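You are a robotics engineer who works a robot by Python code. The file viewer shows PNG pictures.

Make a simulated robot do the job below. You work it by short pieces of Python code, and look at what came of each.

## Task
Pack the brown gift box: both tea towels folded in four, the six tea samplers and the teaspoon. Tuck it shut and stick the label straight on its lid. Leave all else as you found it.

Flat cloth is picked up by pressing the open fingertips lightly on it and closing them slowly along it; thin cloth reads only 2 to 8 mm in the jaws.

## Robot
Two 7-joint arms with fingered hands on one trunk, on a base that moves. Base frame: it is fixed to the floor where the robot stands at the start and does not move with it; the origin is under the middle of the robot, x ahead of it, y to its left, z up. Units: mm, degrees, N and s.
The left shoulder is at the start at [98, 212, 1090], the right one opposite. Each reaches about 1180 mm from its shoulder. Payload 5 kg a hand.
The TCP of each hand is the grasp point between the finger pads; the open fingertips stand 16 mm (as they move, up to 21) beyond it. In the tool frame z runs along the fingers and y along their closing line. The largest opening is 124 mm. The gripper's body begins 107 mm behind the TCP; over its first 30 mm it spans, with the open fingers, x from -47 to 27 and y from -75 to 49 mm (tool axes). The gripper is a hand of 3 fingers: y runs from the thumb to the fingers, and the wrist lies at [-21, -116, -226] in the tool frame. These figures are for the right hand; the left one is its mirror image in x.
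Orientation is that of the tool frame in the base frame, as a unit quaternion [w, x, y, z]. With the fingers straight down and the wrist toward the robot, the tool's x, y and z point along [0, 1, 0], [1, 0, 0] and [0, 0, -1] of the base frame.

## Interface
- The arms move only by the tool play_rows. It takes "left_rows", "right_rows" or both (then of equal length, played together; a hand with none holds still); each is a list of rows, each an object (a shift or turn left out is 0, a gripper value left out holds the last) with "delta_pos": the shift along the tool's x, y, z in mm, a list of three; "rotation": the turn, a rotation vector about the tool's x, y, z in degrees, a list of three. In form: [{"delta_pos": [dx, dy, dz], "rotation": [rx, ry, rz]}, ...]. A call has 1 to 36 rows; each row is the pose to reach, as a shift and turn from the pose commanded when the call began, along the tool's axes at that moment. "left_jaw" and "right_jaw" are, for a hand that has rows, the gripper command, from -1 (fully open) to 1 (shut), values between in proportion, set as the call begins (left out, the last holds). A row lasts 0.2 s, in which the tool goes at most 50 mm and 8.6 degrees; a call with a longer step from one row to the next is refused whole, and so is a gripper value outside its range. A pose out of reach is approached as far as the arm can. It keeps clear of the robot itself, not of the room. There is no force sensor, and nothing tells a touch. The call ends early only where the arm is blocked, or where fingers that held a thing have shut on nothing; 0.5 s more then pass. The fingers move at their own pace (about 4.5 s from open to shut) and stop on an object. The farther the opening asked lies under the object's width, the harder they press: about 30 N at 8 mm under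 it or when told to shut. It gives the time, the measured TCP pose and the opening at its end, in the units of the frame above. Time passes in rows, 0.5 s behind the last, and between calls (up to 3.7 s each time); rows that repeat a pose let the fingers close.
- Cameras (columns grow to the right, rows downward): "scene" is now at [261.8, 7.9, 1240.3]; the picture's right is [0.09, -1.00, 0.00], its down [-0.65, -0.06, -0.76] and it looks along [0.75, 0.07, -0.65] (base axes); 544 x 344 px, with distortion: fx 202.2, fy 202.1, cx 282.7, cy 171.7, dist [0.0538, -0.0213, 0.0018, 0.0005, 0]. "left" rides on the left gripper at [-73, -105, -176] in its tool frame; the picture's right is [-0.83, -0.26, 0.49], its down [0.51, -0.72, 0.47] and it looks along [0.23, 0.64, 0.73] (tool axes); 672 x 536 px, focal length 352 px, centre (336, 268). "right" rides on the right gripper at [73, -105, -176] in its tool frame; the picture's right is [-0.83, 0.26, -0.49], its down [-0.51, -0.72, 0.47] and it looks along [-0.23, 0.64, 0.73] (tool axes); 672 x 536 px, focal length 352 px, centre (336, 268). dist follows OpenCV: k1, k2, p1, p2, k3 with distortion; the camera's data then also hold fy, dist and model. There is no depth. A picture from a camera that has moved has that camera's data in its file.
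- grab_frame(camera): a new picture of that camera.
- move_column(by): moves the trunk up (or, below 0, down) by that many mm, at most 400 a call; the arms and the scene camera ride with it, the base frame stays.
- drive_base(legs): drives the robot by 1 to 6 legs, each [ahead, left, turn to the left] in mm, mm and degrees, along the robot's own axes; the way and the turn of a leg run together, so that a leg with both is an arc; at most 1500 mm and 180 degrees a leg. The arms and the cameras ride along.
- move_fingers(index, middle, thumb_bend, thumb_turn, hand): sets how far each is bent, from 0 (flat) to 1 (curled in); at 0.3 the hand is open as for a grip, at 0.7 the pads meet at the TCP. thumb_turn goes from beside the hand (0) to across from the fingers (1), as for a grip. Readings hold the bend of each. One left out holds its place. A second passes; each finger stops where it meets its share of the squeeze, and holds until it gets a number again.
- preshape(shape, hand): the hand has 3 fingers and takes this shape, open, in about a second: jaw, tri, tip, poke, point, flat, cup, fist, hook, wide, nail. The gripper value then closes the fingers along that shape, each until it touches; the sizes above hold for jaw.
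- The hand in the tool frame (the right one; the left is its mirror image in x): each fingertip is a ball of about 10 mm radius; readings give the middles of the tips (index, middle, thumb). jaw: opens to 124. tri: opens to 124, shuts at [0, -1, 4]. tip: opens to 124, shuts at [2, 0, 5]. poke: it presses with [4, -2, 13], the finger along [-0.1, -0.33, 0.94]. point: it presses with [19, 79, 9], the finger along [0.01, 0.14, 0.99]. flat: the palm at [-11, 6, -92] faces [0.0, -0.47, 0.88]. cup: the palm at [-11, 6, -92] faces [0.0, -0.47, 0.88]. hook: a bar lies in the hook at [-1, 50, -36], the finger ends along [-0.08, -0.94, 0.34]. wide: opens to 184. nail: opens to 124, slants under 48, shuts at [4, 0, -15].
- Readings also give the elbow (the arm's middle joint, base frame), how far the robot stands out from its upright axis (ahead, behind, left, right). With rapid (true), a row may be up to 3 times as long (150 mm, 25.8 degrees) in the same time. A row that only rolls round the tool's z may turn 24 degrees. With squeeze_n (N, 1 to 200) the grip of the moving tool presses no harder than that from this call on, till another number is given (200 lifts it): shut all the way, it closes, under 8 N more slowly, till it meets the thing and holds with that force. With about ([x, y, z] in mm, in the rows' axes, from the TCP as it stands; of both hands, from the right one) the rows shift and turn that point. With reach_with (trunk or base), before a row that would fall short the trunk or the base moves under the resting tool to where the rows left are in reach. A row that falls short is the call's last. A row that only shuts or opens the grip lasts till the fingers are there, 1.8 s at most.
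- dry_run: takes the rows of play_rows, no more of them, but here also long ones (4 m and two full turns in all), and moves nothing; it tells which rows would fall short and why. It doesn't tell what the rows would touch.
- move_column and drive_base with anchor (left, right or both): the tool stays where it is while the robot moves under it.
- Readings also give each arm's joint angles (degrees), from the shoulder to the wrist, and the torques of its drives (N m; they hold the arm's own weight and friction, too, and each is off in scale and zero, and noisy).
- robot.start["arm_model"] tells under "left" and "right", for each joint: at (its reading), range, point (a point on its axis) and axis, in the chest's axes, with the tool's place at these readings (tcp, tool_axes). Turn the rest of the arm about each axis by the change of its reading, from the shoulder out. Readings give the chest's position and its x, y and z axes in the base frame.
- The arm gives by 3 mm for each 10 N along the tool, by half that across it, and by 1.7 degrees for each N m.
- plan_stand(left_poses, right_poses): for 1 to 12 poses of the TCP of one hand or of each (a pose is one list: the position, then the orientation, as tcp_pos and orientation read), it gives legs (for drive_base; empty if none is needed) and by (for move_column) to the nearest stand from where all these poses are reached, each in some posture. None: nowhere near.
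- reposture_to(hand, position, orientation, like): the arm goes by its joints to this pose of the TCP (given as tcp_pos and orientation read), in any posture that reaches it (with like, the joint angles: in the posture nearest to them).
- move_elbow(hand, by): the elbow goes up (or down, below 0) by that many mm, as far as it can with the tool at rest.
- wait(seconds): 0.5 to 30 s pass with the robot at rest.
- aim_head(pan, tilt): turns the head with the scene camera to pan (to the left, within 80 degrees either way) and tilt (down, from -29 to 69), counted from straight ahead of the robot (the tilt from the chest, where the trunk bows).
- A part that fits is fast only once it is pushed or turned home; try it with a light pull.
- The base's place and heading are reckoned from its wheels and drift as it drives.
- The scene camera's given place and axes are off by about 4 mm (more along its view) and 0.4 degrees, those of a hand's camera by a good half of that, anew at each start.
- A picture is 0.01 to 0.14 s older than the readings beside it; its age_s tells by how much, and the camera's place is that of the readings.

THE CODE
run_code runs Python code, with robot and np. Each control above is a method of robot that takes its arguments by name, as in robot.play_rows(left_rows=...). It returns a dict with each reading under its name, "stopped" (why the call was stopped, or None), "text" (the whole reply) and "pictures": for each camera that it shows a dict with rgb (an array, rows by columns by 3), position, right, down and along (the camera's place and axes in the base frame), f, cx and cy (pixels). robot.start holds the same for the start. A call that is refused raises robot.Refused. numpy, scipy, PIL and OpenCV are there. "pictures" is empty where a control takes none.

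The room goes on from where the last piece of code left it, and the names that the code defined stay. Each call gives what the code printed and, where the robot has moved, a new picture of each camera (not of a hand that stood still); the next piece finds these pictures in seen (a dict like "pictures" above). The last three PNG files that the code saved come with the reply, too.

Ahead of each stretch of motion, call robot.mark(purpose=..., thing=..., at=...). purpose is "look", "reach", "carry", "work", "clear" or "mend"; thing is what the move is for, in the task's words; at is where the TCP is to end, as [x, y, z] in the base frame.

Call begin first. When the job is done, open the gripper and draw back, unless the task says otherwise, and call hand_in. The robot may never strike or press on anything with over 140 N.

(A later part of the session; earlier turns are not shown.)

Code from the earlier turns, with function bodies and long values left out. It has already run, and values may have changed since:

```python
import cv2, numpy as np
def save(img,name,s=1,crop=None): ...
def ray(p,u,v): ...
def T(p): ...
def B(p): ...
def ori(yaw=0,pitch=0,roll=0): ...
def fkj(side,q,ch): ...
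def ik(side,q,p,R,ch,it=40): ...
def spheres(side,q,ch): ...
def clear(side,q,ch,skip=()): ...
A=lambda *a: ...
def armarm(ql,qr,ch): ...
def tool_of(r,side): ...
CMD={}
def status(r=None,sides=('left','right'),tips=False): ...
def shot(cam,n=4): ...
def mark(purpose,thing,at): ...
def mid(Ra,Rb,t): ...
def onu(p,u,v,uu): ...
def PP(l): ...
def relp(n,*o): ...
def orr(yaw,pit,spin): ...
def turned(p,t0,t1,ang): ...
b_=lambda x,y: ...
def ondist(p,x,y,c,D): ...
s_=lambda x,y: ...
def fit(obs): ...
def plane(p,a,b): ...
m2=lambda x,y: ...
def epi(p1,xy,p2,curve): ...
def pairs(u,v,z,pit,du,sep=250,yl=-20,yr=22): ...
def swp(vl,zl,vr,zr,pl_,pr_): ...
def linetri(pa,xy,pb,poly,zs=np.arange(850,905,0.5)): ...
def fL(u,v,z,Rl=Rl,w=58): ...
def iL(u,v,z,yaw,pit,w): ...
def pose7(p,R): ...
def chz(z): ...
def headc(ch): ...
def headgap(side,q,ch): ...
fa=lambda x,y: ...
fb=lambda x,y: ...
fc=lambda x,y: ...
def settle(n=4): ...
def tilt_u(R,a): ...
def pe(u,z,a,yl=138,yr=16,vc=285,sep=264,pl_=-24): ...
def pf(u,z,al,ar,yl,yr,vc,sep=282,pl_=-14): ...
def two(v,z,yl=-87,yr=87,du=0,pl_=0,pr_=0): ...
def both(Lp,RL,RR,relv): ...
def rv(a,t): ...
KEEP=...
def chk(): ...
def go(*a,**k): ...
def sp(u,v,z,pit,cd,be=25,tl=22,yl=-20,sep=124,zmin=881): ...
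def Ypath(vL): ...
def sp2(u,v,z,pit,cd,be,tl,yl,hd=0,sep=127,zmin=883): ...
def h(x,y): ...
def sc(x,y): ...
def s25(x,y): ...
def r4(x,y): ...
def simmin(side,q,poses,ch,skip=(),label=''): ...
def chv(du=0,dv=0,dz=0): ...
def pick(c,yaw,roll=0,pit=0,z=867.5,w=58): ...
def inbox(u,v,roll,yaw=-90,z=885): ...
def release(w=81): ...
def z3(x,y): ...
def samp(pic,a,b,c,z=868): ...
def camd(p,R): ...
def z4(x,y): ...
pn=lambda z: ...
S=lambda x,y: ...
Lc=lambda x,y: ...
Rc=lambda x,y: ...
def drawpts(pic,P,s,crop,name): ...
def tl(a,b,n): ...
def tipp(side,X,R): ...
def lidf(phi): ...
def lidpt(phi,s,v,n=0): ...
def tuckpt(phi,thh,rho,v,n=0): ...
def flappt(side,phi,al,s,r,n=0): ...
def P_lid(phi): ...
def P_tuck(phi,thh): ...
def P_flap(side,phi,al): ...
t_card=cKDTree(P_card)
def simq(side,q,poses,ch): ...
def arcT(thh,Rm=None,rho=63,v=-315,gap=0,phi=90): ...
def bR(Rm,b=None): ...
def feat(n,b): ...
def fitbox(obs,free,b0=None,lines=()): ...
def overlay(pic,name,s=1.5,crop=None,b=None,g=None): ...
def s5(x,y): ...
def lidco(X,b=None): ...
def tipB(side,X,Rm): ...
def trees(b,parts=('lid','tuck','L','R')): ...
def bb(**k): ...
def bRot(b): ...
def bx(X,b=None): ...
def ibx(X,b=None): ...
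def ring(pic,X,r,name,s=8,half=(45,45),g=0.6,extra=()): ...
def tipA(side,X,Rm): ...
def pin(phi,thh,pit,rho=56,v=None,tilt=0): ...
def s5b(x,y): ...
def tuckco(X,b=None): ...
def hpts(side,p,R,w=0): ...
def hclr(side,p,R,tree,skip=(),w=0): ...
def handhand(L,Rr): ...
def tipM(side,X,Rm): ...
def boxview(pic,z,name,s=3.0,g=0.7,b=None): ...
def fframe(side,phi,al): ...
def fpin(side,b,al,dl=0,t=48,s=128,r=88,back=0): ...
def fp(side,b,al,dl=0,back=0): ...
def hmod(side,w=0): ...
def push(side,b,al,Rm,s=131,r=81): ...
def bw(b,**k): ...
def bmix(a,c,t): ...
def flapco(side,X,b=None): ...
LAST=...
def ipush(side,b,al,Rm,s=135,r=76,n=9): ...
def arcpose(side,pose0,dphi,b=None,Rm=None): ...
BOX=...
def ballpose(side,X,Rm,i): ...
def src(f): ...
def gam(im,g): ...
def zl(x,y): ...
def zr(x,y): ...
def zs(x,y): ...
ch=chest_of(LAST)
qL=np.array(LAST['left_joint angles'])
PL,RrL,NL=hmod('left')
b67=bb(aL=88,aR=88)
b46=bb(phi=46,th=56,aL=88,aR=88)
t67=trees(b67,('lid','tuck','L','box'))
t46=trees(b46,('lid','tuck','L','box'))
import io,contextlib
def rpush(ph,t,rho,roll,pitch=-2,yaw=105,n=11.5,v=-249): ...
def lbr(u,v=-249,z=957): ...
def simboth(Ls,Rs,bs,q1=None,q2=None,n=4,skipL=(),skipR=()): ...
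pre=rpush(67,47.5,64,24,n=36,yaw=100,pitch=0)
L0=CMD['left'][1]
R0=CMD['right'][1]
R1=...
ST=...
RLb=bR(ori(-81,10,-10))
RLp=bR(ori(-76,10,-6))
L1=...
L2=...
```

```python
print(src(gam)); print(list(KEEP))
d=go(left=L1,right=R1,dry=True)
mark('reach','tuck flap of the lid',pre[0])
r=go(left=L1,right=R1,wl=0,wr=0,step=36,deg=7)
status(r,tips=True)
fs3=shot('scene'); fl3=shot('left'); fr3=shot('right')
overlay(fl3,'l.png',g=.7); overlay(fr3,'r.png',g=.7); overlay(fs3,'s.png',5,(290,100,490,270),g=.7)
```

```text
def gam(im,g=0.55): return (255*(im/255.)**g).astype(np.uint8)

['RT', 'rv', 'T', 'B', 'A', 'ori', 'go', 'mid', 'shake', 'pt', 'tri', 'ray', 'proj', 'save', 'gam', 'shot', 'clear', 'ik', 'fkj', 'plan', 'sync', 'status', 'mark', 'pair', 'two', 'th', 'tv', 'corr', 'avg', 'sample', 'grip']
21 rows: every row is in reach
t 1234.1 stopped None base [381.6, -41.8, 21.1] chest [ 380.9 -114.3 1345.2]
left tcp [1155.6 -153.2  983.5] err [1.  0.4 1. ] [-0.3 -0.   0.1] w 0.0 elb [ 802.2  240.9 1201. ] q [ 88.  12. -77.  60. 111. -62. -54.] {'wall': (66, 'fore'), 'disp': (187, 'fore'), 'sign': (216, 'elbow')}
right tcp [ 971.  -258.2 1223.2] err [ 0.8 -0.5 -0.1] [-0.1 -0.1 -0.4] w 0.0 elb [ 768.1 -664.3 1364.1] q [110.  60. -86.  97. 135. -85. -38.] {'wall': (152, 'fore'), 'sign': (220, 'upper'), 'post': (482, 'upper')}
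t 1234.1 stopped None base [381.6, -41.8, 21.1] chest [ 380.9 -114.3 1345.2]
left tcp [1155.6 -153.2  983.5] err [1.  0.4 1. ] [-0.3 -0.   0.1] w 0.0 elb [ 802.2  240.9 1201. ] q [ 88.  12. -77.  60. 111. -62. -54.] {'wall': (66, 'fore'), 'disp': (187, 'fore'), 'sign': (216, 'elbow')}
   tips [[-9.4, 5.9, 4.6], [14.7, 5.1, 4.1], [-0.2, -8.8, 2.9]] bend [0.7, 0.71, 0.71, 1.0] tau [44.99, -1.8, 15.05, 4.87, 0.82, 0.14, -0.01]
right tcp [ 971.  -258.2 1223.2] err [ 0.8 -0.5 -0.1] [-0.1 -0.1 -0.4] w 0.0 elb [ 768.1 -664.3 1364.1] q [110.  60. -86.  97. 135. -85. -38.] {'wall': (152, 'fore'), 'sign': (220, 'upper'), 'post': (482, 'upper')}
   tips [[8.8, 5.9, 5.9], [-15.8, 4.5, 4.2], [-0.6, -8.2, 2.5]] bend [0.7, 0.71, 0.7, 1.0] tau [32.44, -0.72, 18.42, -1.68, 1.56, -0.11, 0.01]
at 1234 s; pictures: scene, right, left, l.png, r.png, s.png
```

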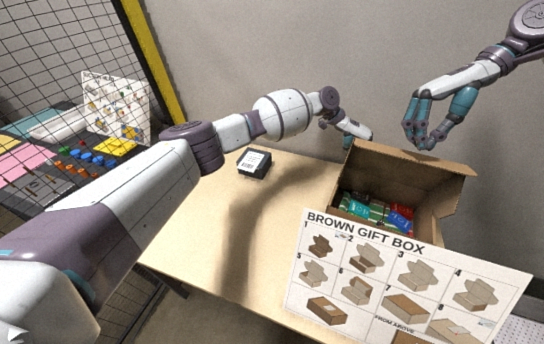

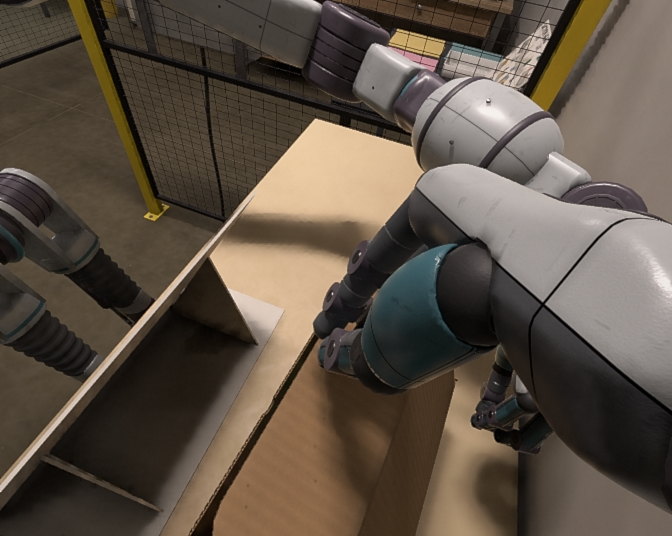

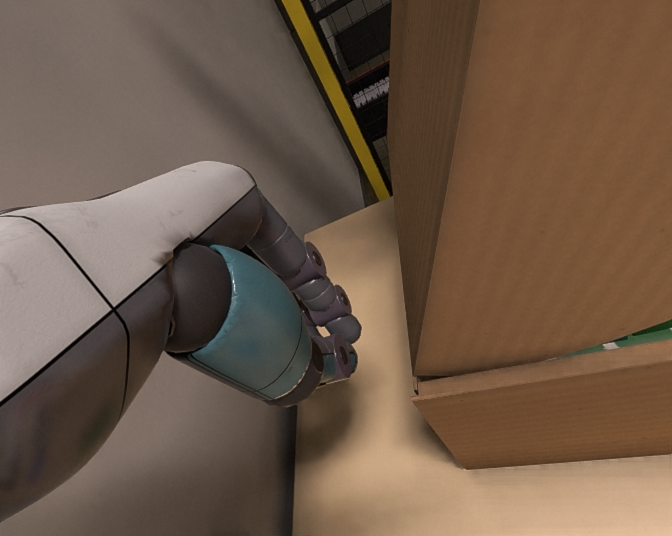

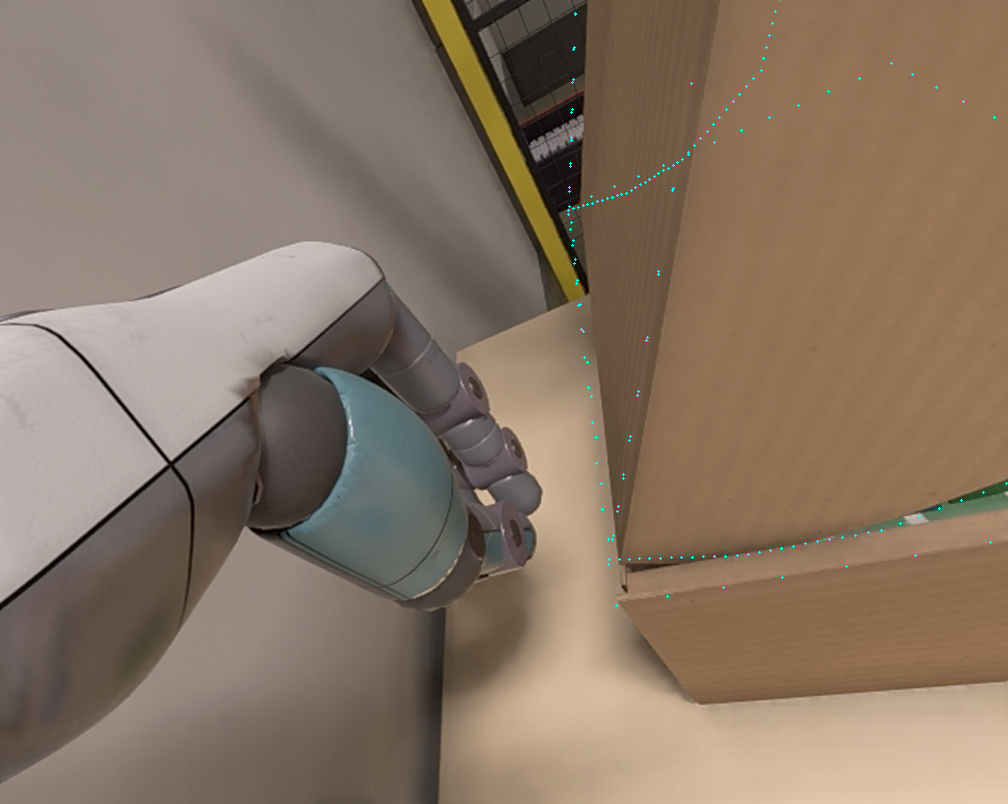

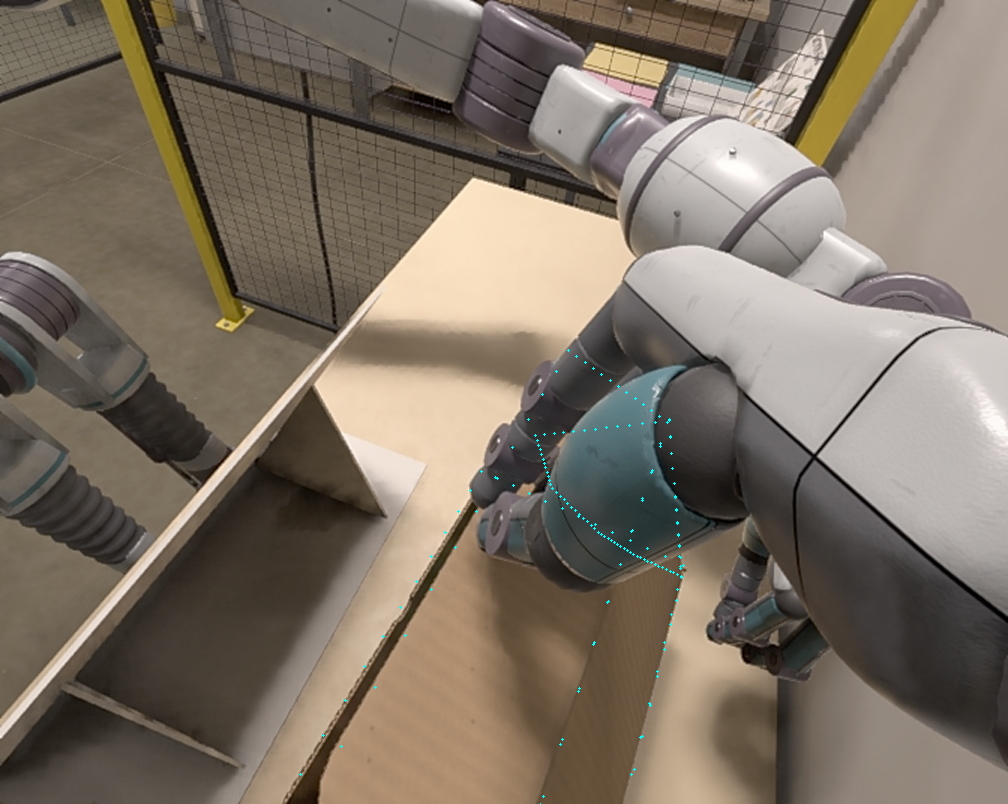

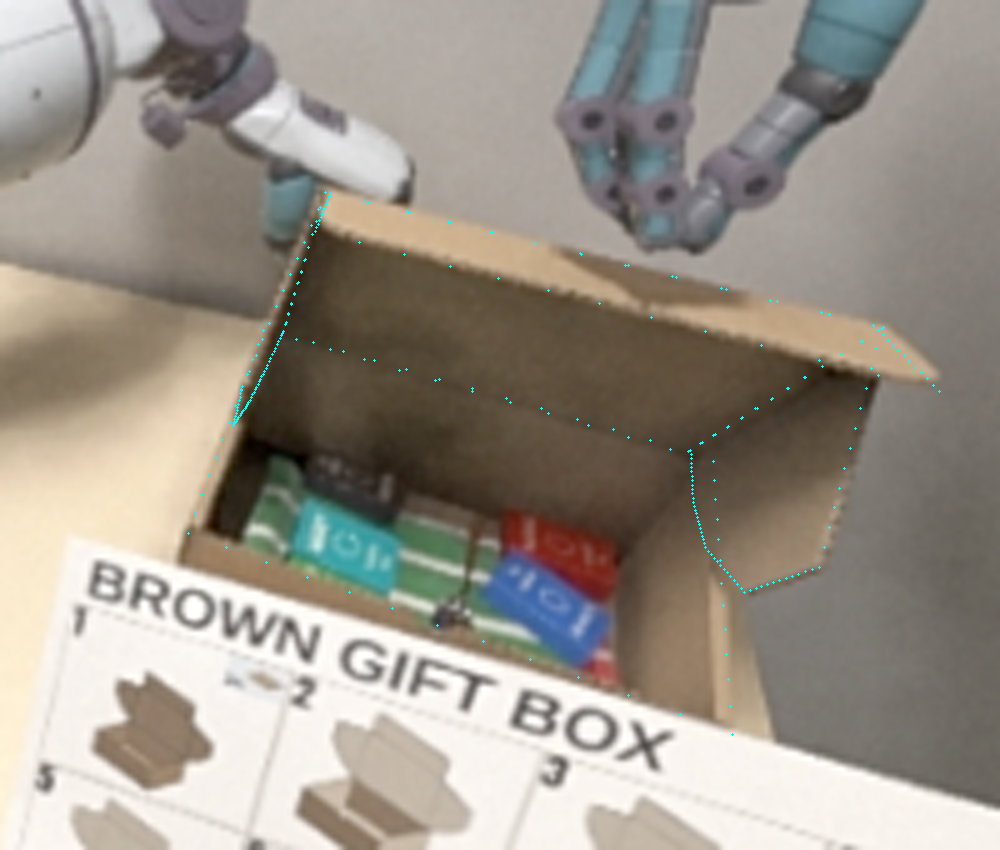

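```python
fl3=shot('left',8)
im=fl3['rgb'][300:420,400:672].astype(float); im=np.clip((im-im.min())/(np.percentile(im,97)-im.min()),0,1)*255
save(im.astype(np.uint8),'l.png',5)
for n in (10,):
    o,d=ray(fr3,400/1.5,617/1.5)
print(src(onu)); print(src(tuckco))
```

```text
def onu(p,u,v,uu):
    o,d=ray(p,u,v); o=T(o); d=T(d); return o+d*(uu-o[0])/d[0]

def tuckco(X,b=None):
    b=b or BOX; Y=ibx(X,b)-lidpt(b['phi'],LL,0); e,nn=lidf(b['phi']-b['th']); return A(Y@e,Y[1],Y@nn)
at 1234 s; pictures: l.png
```

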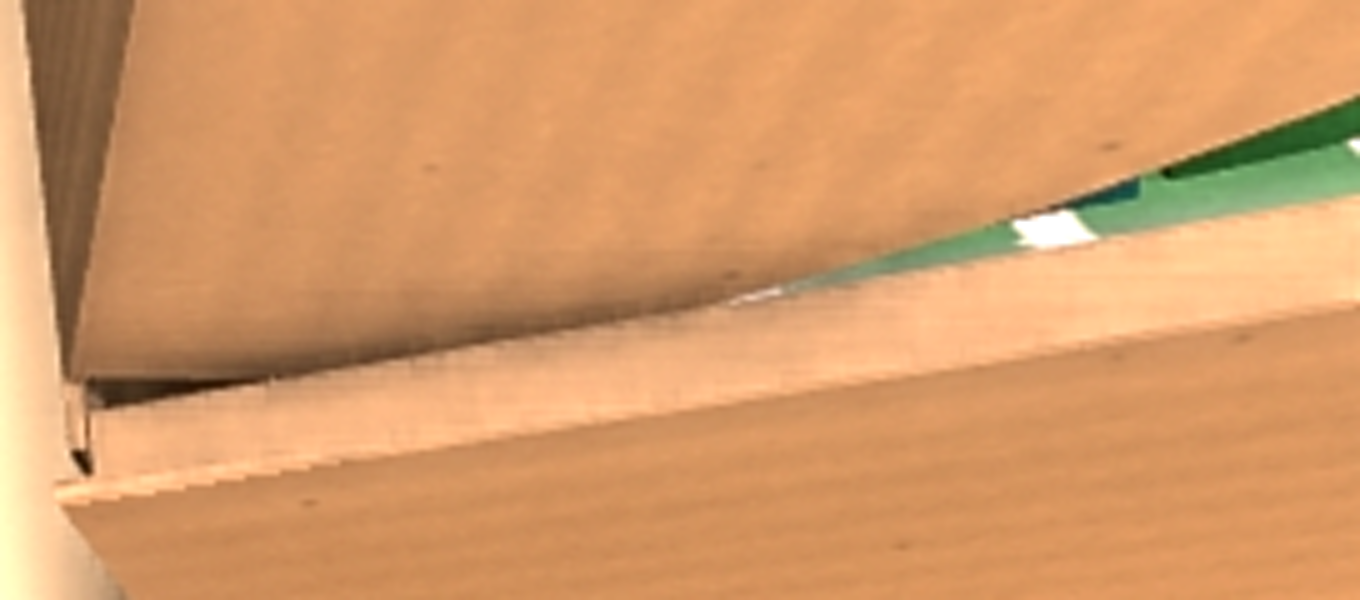

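```python
mark('work','lid and tuck flap',rpush(*ST[2])[0])
Rs=[rpush(*ST[0]),rpush(61.5,49,63.5,19,0,101),rpush(*ST[1]),rpush(51,53,62.5,9,0,103),rpush(*ST[2])]
Ls=[ballpose('left',A(1113,-165,975),mid(RLp,RLb,.1),0),ballpose('left',A(1110,-190,968),mid(RLp,RLb,.35),0),ballpose('left',A(1106,-217,962),mid(RLp,RLb,.6),0),ballpose('left',A(1100,-238,958),mid(RLp,RLb,.85),0),lbr(1094)]
r=go(left=Ls,right=Rs,step=13,deg=4)
status(r,tips=True)
fs4=shot('scene'); fl4=shot('left'); fr4=shot('right')
BOX.update(phi=46,th=56,aL=88,aR=88)
overlay(fl4,'l.png',g=.7); overlay(fr4,'r.png',g=.7); overlay(fs4,'s.png',5,(290,100,490,270),g=.7)
```

```text
t 1237.4 stopped None base [381.7, -41.8, 21.1] chest [ 381.4 -114.2 1344.7]
left tcp [1125.9 -251.4  959.2] err [-0.5 -0.5  0.3] [0.2 0.  0.2] w 0.0 elb [ 817.4  160.3 1187.8] q [ 86.   3. -78.  54. 112. -64. -55.] {'wall': (66, 'fore'), 'sign': (137, 'elbow'), 'disp': (204, 'fore')}
right tcp [ 893.2 -251.2 1124.1] err [-0.5  0.4 -0.4] [-0.   0.   0.1] w 0.0 elb [ 697.  -722.5 1338.2] q [105.  71. -88. 122. 117. -66. -42.] {'sign': (111, 'knuckle'), 'wall': (296, 'fore'), 'post': (461, 'elbow')}
t 1237.4 stopped None base [381.7, -41.8, 21.1] chest [ 381.4 -114.2 1344.7]
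left tcp [1125.9 -251.4  959.2] err [-0.5 -0.5  0.3] [0.2 0.  0.2] w 0.0 elb [ 817.4  160.3 1187.8] q [ 86.   3. -78.  54. 112. -64. -55.] {'wall': (66, 'fore'), 'sign': (137, 'elbow'), 'disp': (204, 'fore')}
   tips [[-9.4, 5.9, 4.6], [14.7, 5.1, 4.1], [-0.2, -8.8, 2.9]] bend [0.7, 0.71, 0.71, 1.0] tau [44.85, -3.65, 13.72, 5.58, 0.84, -0.06, -0.02]
right tcp [ 893.2 -251.2 1124.1] err [-0.5  0.4 -0.4] [-0.   0.   0.1] w 0.0 elb [ 697.  -722.5 1338.2] q [105.  71. -88. 122. 117. -66. -42.] {'sign': (111, 'knuckle'), 'wall': (296, 'fore'), 'post': (461, 'elbow')}
   tips [[8.8, 5.9, 5.9], [-15.0, 4.1, 4.2], [-0.6, -8.2, 2.5]] bend [0.7, 0.71, 0.7, 1.0] tau [23.96, 1.44, 16.22, -0.97, 1.05, 0.05, 0.22]
at 1237 s; pictures: scene, right, left, l.png, r.png, s.png
```

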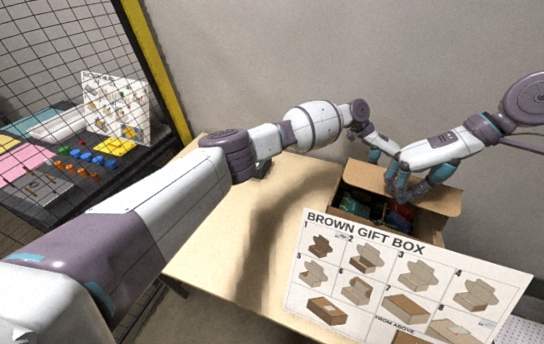

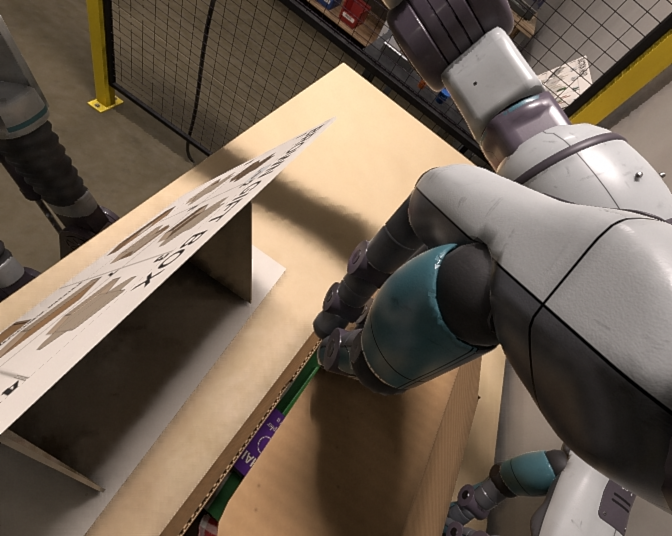

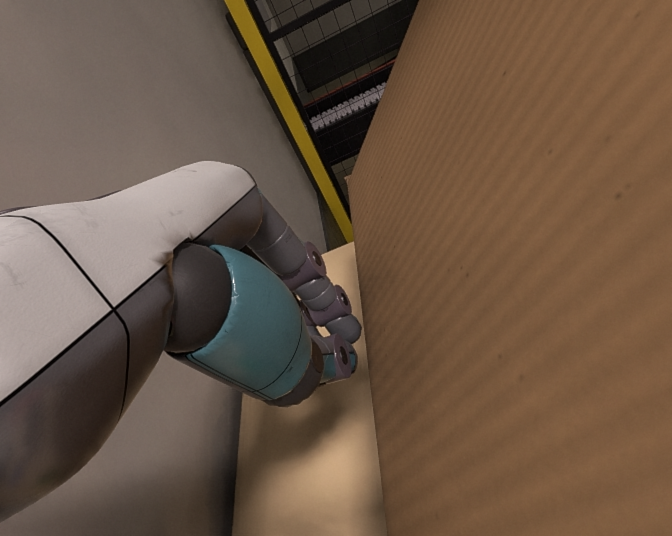

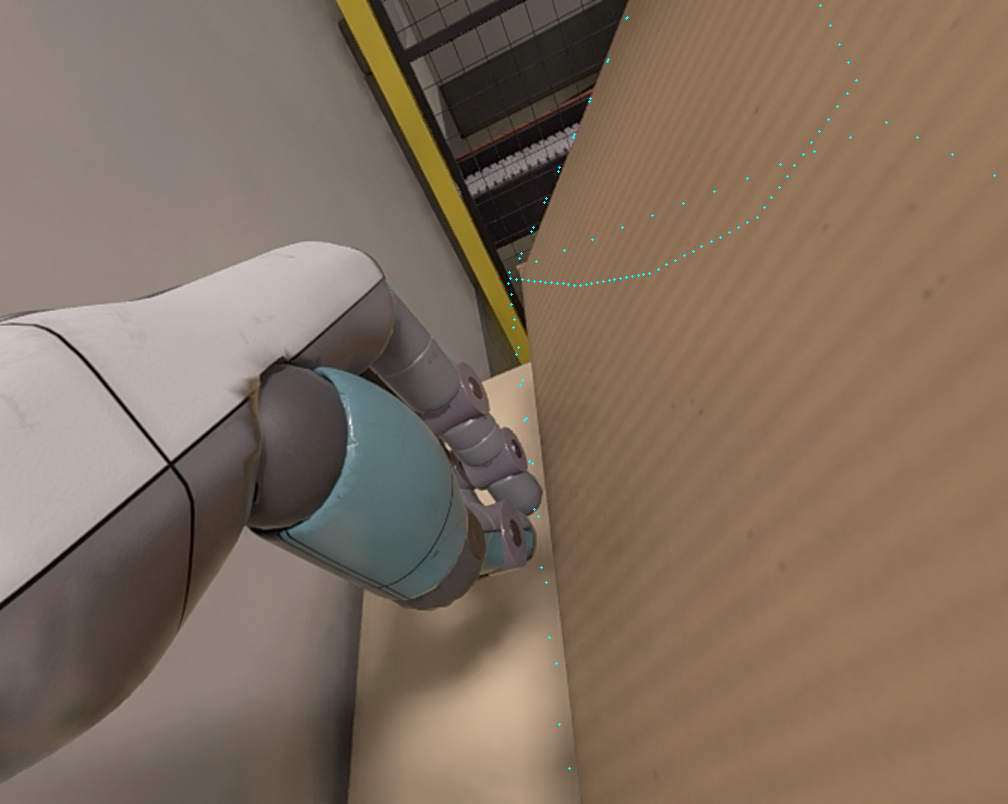

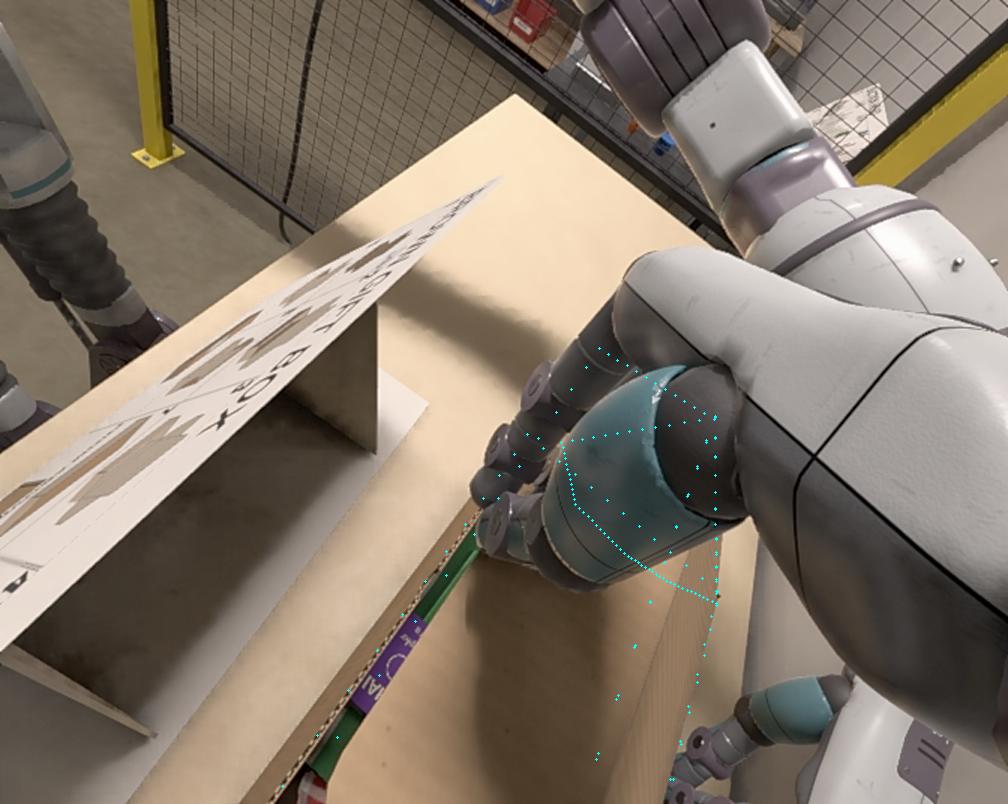

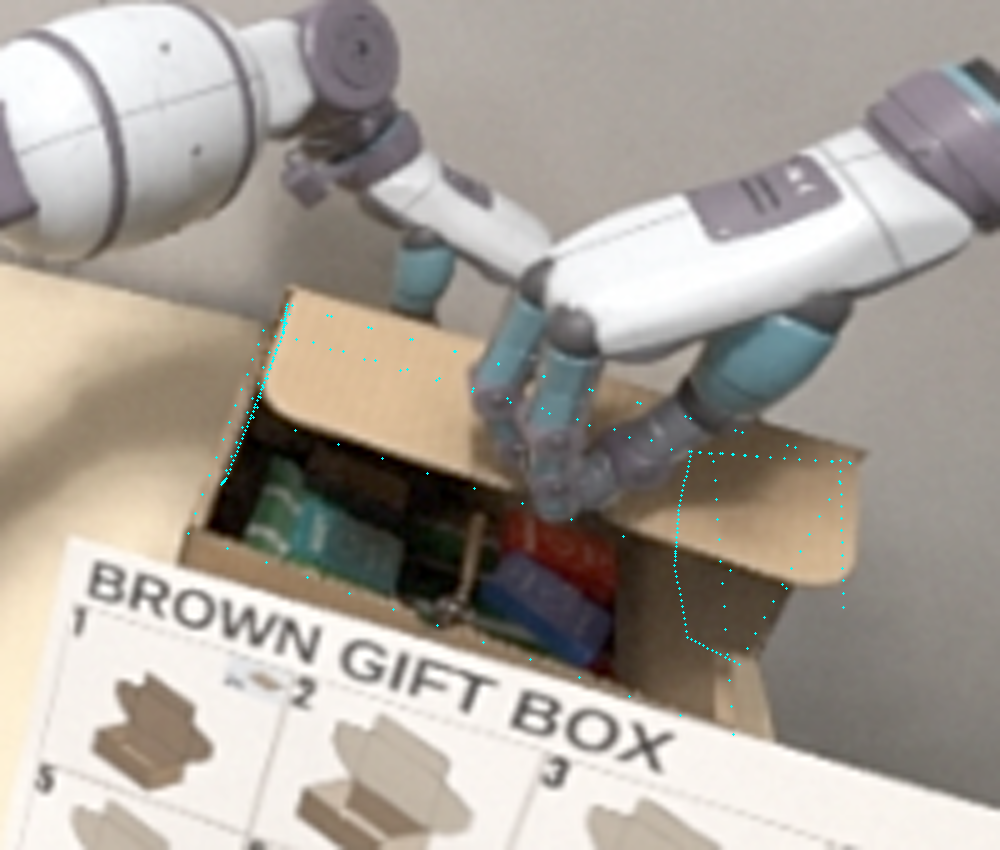

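```python
def zs(x,y): return (290+x/5-.5,100+y/5-.5)
save(gam(fr4['rgb'],.6),'r.png',4,(160,290,520,536))
obs=[(fs4,'CL',*zs(291,287)),(fs4,'CR',*zs(866,453))]
lines=[(fs4,'TL','TR',*zs(350,436)),(fs4,'TL','TR',*zs(700,558)),(fr4,'CL','CR',*h(683,565)),(fr4,'CL','CR',*h(607,795)),(fr4,'TL','TR',*h(440,608)),(fr4,'TL','TR',*h(345,752))]
b=fitbox(obs,['phi','th'],BOX,lines)
p,R=tool_of(LAST,'right'); print([np.round(tuckco(p+R@np.array(t),b),1) for t in LAST['right_fingertips']])
b=fitbox(obs,['phi','th','du'],BOX,lines)
print([np.round(tuckco(p+R@np.array(t),b),1) for t in LAST['right_fingertips']])
# hinge line as the left camera sees it, at hinge height
for x,y in ((531,360),(556,580),(582,795)):
    o,d=ray(fl4,*h(x,y)); o=T(o); d=T(d); print(ibx(o+d*(975-o[2])/d[2]))
p,R=tool_of(LAST,'left'); print([np.round(ibx(p+R@np.array(t)),1) for t in LAST['left_fingertips']])
```

```text
{'du': 24.9, 'dv': -0.8, 'yaw': -5.5, 'phi': 48.2, 'th': 62.6, 'aL': 88.0, 'aR': 88.0, 'dz': 0.0, 'pit': 0.0, 'rol': 0.0}
[('sCL', 2.8), ('sCR', 4.2)] [ 2.  -2.8  1.1  0.  -1.1 -1.5]
[array([  89.4, -257.5,   18.9]), array([  66.6, -253.4,   13.1]), array([  76.4, -268.8,   18.6])]
{'du': 17.0, 'dv': -0.8, 'yaw': -5.5, 'phi': 50.1, 'th': 67.1, 'aL': 88.0, 'aR': 88.0, 'dz': 0.0, 'pit': 0.0, 'rol': 0.0}
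[('sCL', 1.9), ('sCR', 2.9)] [ 2.5 -2.3  1.  -0.   0.4 -0. ]
[array([  87.3, -256.7,   17.8]), array([  64.7, -252.7,   10.9]), array([  74.2, -268. ,   16.9])]
[1075. -308.  975.]
[1077.4 -198.1  975. ]
[1078.3 -143.5  975. ]
[array([1091.7, -246.7,  957.4]), array([1115.2, -242.7,  953.6]), array([1098.7, -230.9,  954.9])]
at 1237 s; pictures: r.png
```

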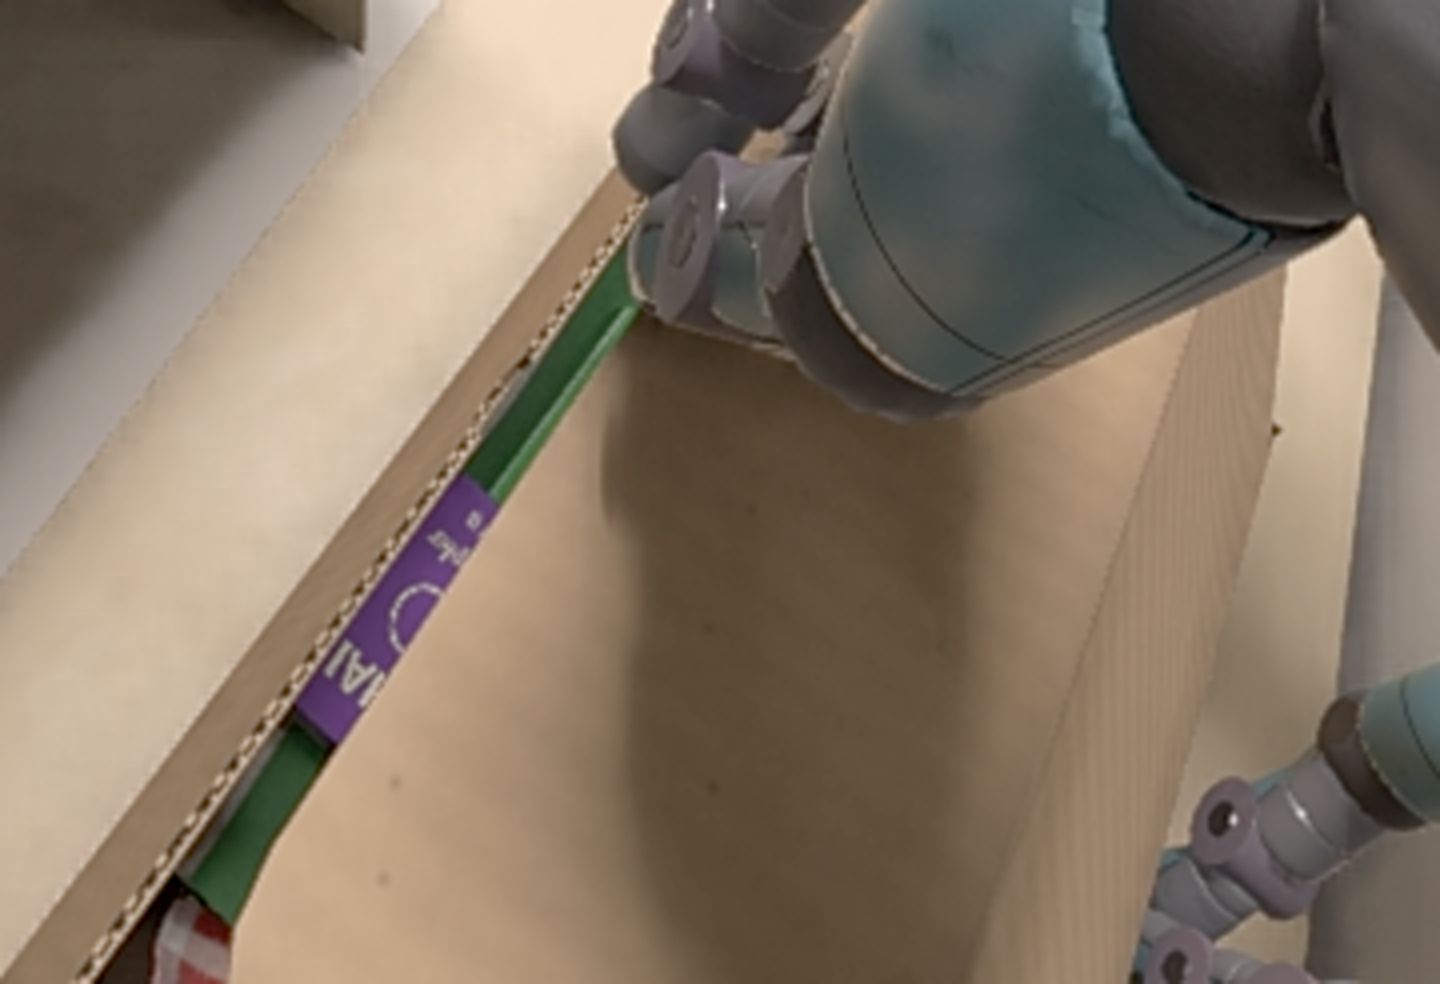

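```python
def rp2(ph,t,rho,roll,off=0,dz=0,n=13):
    p,R=rpush(ph,t,rho,roll,n=n); return p+bR(np.eye(3))@A(off,0,dz),R
print(CMD['right'][0], rp2(48.2,62.6,66.6,4)[0])
S2=[(41,69,63.5,0,1),(35,79,61,-3,2.5),(30,90,58,-3,4.5),(26.5,101,55.5,-3,6.5)]
Rs=[rp2(*s) for s in S2]; Ls=[lbr(1090),lbr(1089),lbr(1088),lbr(1088)]
for s in S2: print(np.round(tuckpt(s[0],s[1],81,0)))
simboth(Ls,Rs,[bb(phi=s[0],th=s[1]) for s in S2],skipR=('mtip',))
mark('work','lid and tuck flap',Rs[-1][0])
r=go(left=Ls,right=Rs,step=11,deg=4)
status(r,tips=True)
fs5=shot('scene'); fl5=shot('left'); fr5=shot('right')
BOX.update(phi=26.5,th=101)
overlay(fl5,'l.png',g=.7); overlay(fr5,'r.png',g=.7); overlay(fs5,'s.png',5,(290,100,490,270),g=.7)
```

```text
[ 893.7 -251.6 1124.5] [ 894.7 -251.8 1125.2]
[ 861.    0. 1067.]
[ 862.    0. 1033.]
[ 870.    0. 1004.]
[884.   0. 986.]
0 [1122 -251  959] [ 884 -251 1092] [ 86   3 -78  55 112 -64 -55] [103  72 -89 125 111 -62 -43] {'lbox': (-1, 'tip_'), 'lwall': (66, 'fore'), 'rbox': (8, 'ttip'), 'rcard': (72, 'pip')}
1 [1121 -250  959] [ 881 -251 1060] [ 86   3 -78  55 112 -64 -55] [100  73 -91 127 107 -57 -44] {'lwall': (69, 'fore'), 'rcard': (64, 'p1'), 'rsign': (59, 'knuckle'), 'lbox': (-2, 'tip_'), 'rbox': (8, 'ttip')}
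2 [1120 -250  959] [ 887 -251 1035] [ 86   3 -78  55 111 -64 -55] [ 98  72 -92 126 105 -55 -46] {'lwall': (70, 'fore'), 'rcard': (64, 'p1'), 'rsign': (59, 'knuckle'), 'lbox': (-3, 'tip_'), 'rbox': (7, 'ttip')}
3 [1120 -250  959] [ 896 -252 1018] [ 86   3 -78  55 111 -64 -55] [ 97  72 -93 124 105 -54 -47] {'lwall': (71, 'fore'), 'rcard': (67, 'mcp'), 'rsign': (62, 'knuckle'), 'lbox': (-3, 'tip_'), 'rbox': (3, 'mdip')}
t 1240.2 stopped None base [381.7, -41.8, 21.1] chest [ 380.9 -114.2 1345.3]
left tcp [1120.5 -250.3  959.1] err [0.  0.  0.2] [0.1 0.  0.2] w 0.0 elb [ 814.6  166.8 1187. ] q [ 86.   4. -78.  55. 111. -64. -54.] {'wall': (72, 'fore'), 'sign': (142, 'elbow'), 'disp': (202, 'fore')}
right tcp [ 895.  -252.4 1018.3] err [-1.  -0.3 -0.1] [0.  0.1 0.3] w 0.0 elb [ 687.9 -726.8 1314.1] q [ 98.  72. -94. 124. 105. -54. -48.] {'sign': (66, 'cam'), 'wall': (319, 'fore'), 'conv': (405, 'thumb')}
t 1240.2 stopped None base [381.7, -41.8, 21.1] chest [ 380.9 -114.2 1345.3]
left tcp [1120.5 -250.3  959.1] err [0.  0.  0.2] [0.1 0.  0.2] w 0.0 elb [ 814.6  166.8 1187. ] q [ 86.   4. -78.  55. 111. -64. -54.] {'wall': (72, 'fore'), 'sign': (142, 'elbow'), 'disp': (202, 'fore')}
   tips [[-9.4, 5.9, 4.6], [14.7, 5.1, 4.1], [-0.2, -8.8, 2.9]] bend [0.7, 0.71, 0.71, 1.0] tau [42.93, -4.81, 13.02, 6.42, 1.27, -0.85, 0.16]
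right tcp [ 895.  -252.4 1018.3] err [-1.  -0.3 -0.1] [0.  0.1 0.3] w 0.0 elb [ 687.9 -726.8 1314.1] q [ 98.  72. -94. 124. 105. -54. -48.] {'sign': (66, 'cam'), 'wall': (319, 'fore'), 'conv': (405, 'thumb')}
   tips [[8.8, 5.9, 5.9], [-15.0, 4.1, 4.2], [-1.2, -8.0, 3.9]] bend [0.7, 0.71, 0.7, 1.0] tau [23.94, 3.86, 16.85, -1.17, -0.03, 0.47, 0.05]
at 1240 s; pictures: scene, right, left, l.png, r.png, s.png
```

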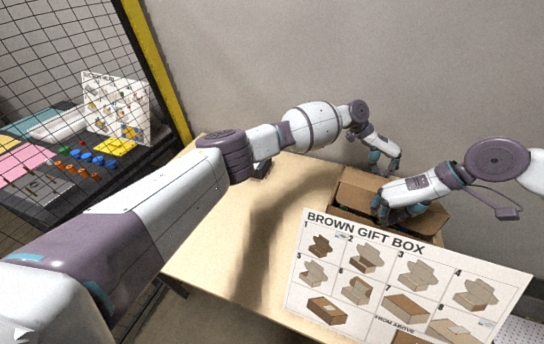

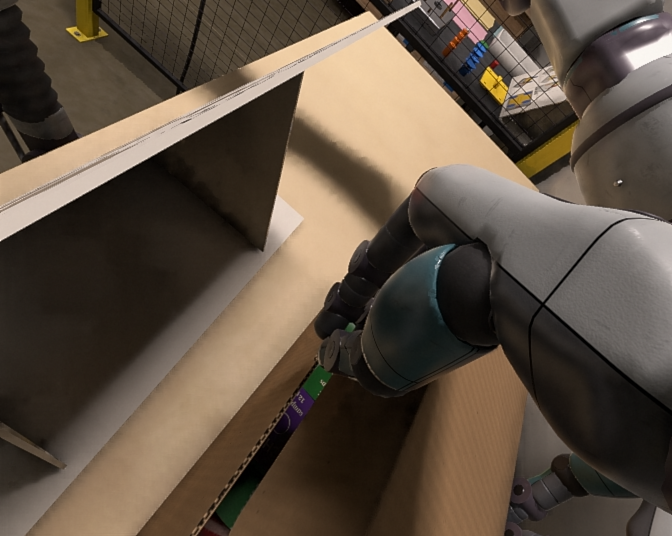

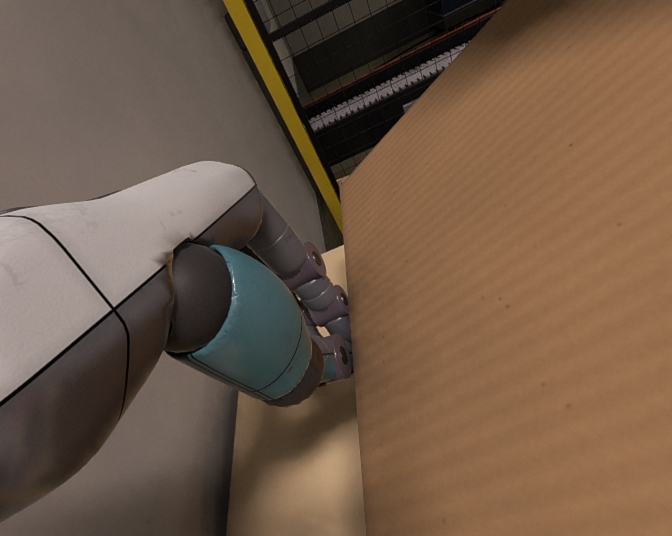

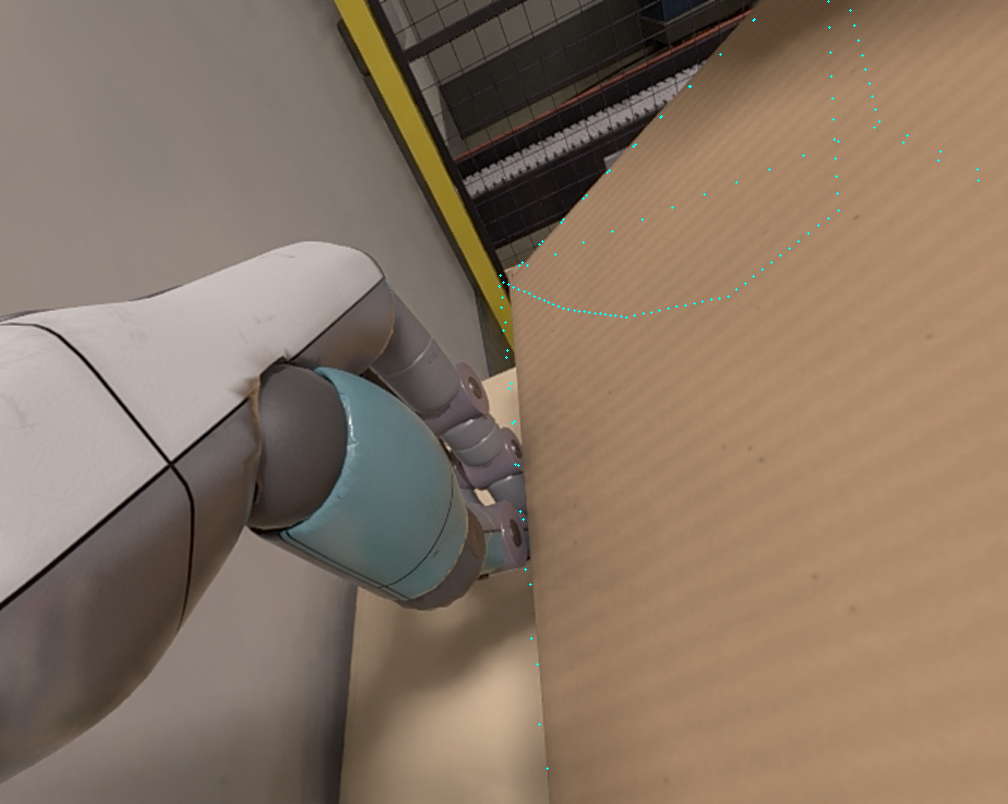

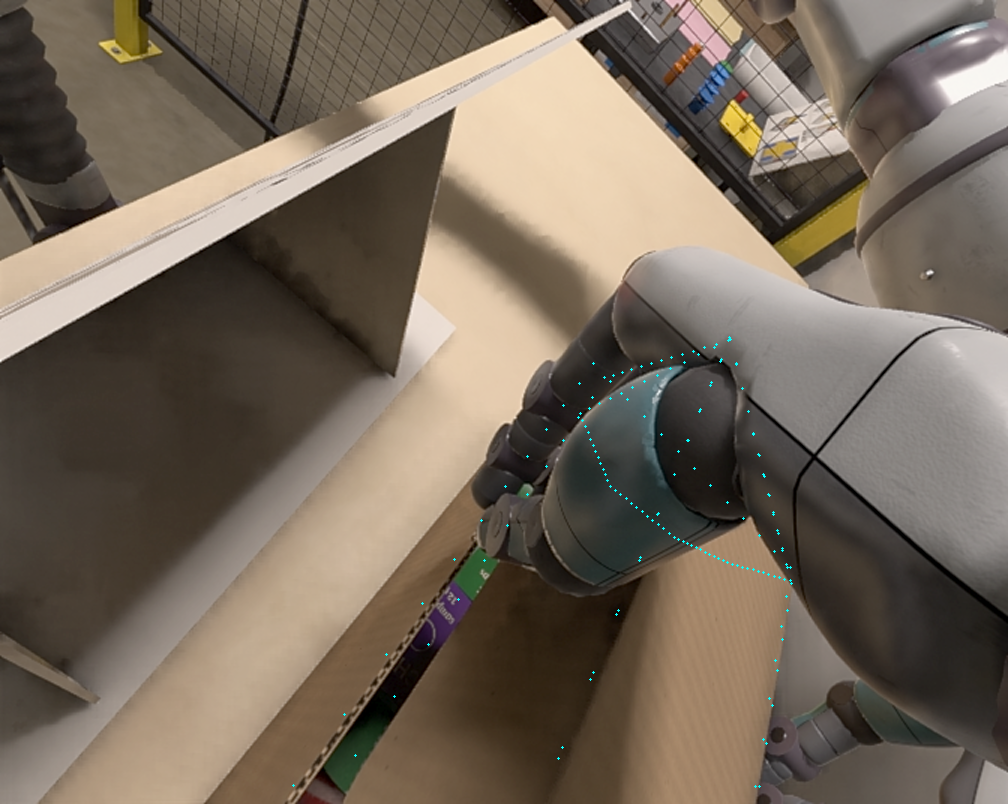

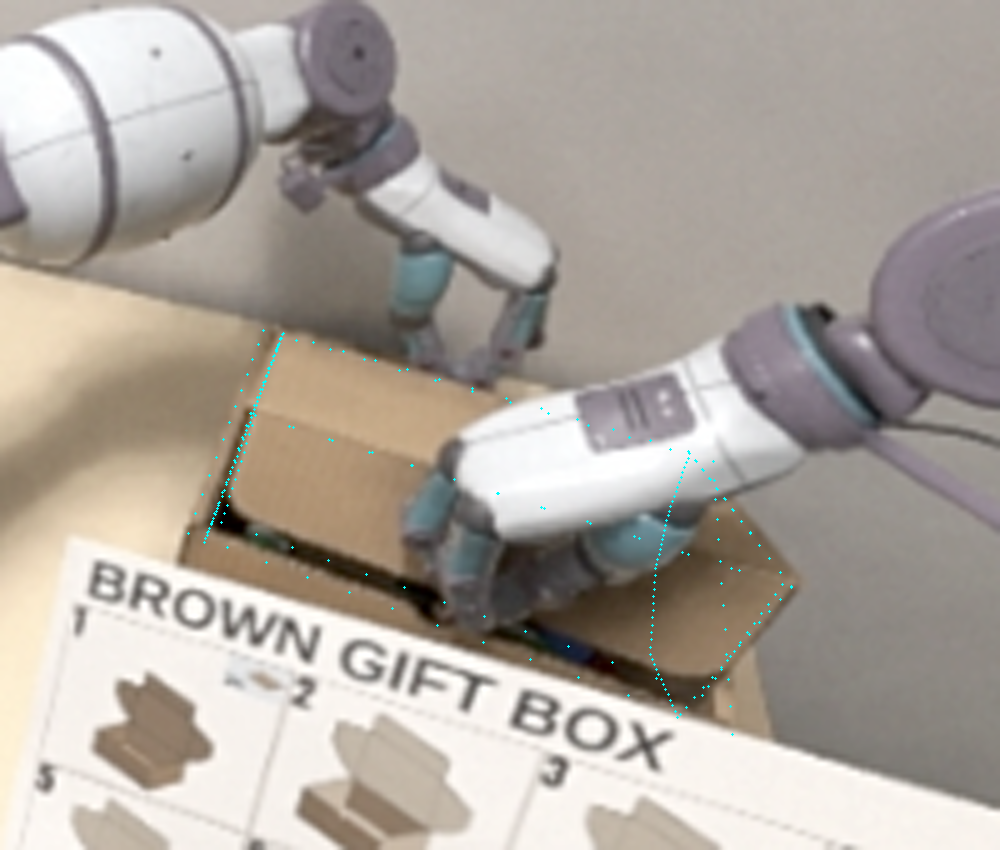

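```python
save(gam(fr5['rgb'],.5),'r.png',4,(160,290,520,536))
obs=[(fs5,'CL',*zs(248,407)),(fs5,'CR',*zs(802,583))]
lines=[(fs5,'TL','TR',*zs(290,531)),(fs5,'TL','TR',*zs(400,567)),(fs5,'TL','TR',*zs(600,648)),(fr5,'TL','TR',*h(478,590)),(fr5,'TL','TR',*h(378,745)),(fr5,'CL','CR',*h(640,595)),(fr5,'CL','CR',*h(565,770)),
       (fr5,'FLt','FRt',*h(437,595)),(fr5,'FLt','FRt',*h(295,790)),(fs5,'FLt','FRt',*zs(250,545))]
b=fitbox(obs,['phi','th','du'],BOX,lines)
p,R=tool_of(LAST,'right'); print([np.round(tuckco(p+R@np.array(t),b),1) for t in LAST['right_fingertips']],[np.round(ibx(p+R@np.array(t),b),1) for t in LAST['right_fingertips']])
print('edge',tuckpt(b['phi'],b['th'],81,0),tuckpt(b['phi'],b['th'],77,0))
# edge line by two-plane intersection
def linept(p1,a1,b1,p2,a2,b2,v):
    M=[];c=[]
    for pic,x,y in ((p1,a1,b1),(p2,a2,b2)):
        o,d1=ray(pic,*x); _,d2=ray(pic,*y); o=ibx(T(o)); Rb=bRot(BOX); nn=np.cross(Rb.T@T(d1),Rb.T@T(d2)); nn/=np.linalg.norm(nn); M.append(nn); c.append(nn@o)
    M.append([0,1,0]); c.append(v); return np.linalg.solve(np.array(M),c)
print('edge',linept(fs5,zs(290,531),zs(600,648),fr5,h(478,590),h(378,745),-300))
print('rim',linept(fs5,zs(250,545),zs(600,672),fr5,h(437,595),h(295,790),-300))
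```

```text
{'du': 27.4, 'dv': -0.8, 'yaw': -5.5, 'phi': 27.2, 'th': 103.8, 'aL': 88.0, 'aR': 88.0, 'dz': 0.0, 'pit': 0.0, 'rol': 0.0}
[('sCL', 2.6), ('sCR', 3.6)] [ 2.9  4.6 -0.7 -1.5 -1.8  0.3 -1.5  0.9 -0.9  4.6]
[array([  63.9, -258.9,   33.7]), array([  55.6, -254.3,   11.7]), array([  57.9, -269.6,   21.6])] [array([ 858.7, -258.9, 1011.8]), array([ 882. , -254.3, 1014.7]), array([ 871.9, -269.6, 1014.7])]
edge [887.6   0.  987.3] [888.5   0.  991.2]
edge [ 887.4 -300.   990.5]
rim [ 875.4 -300.   984.7]
at 1240 s; pictures: r.png
```

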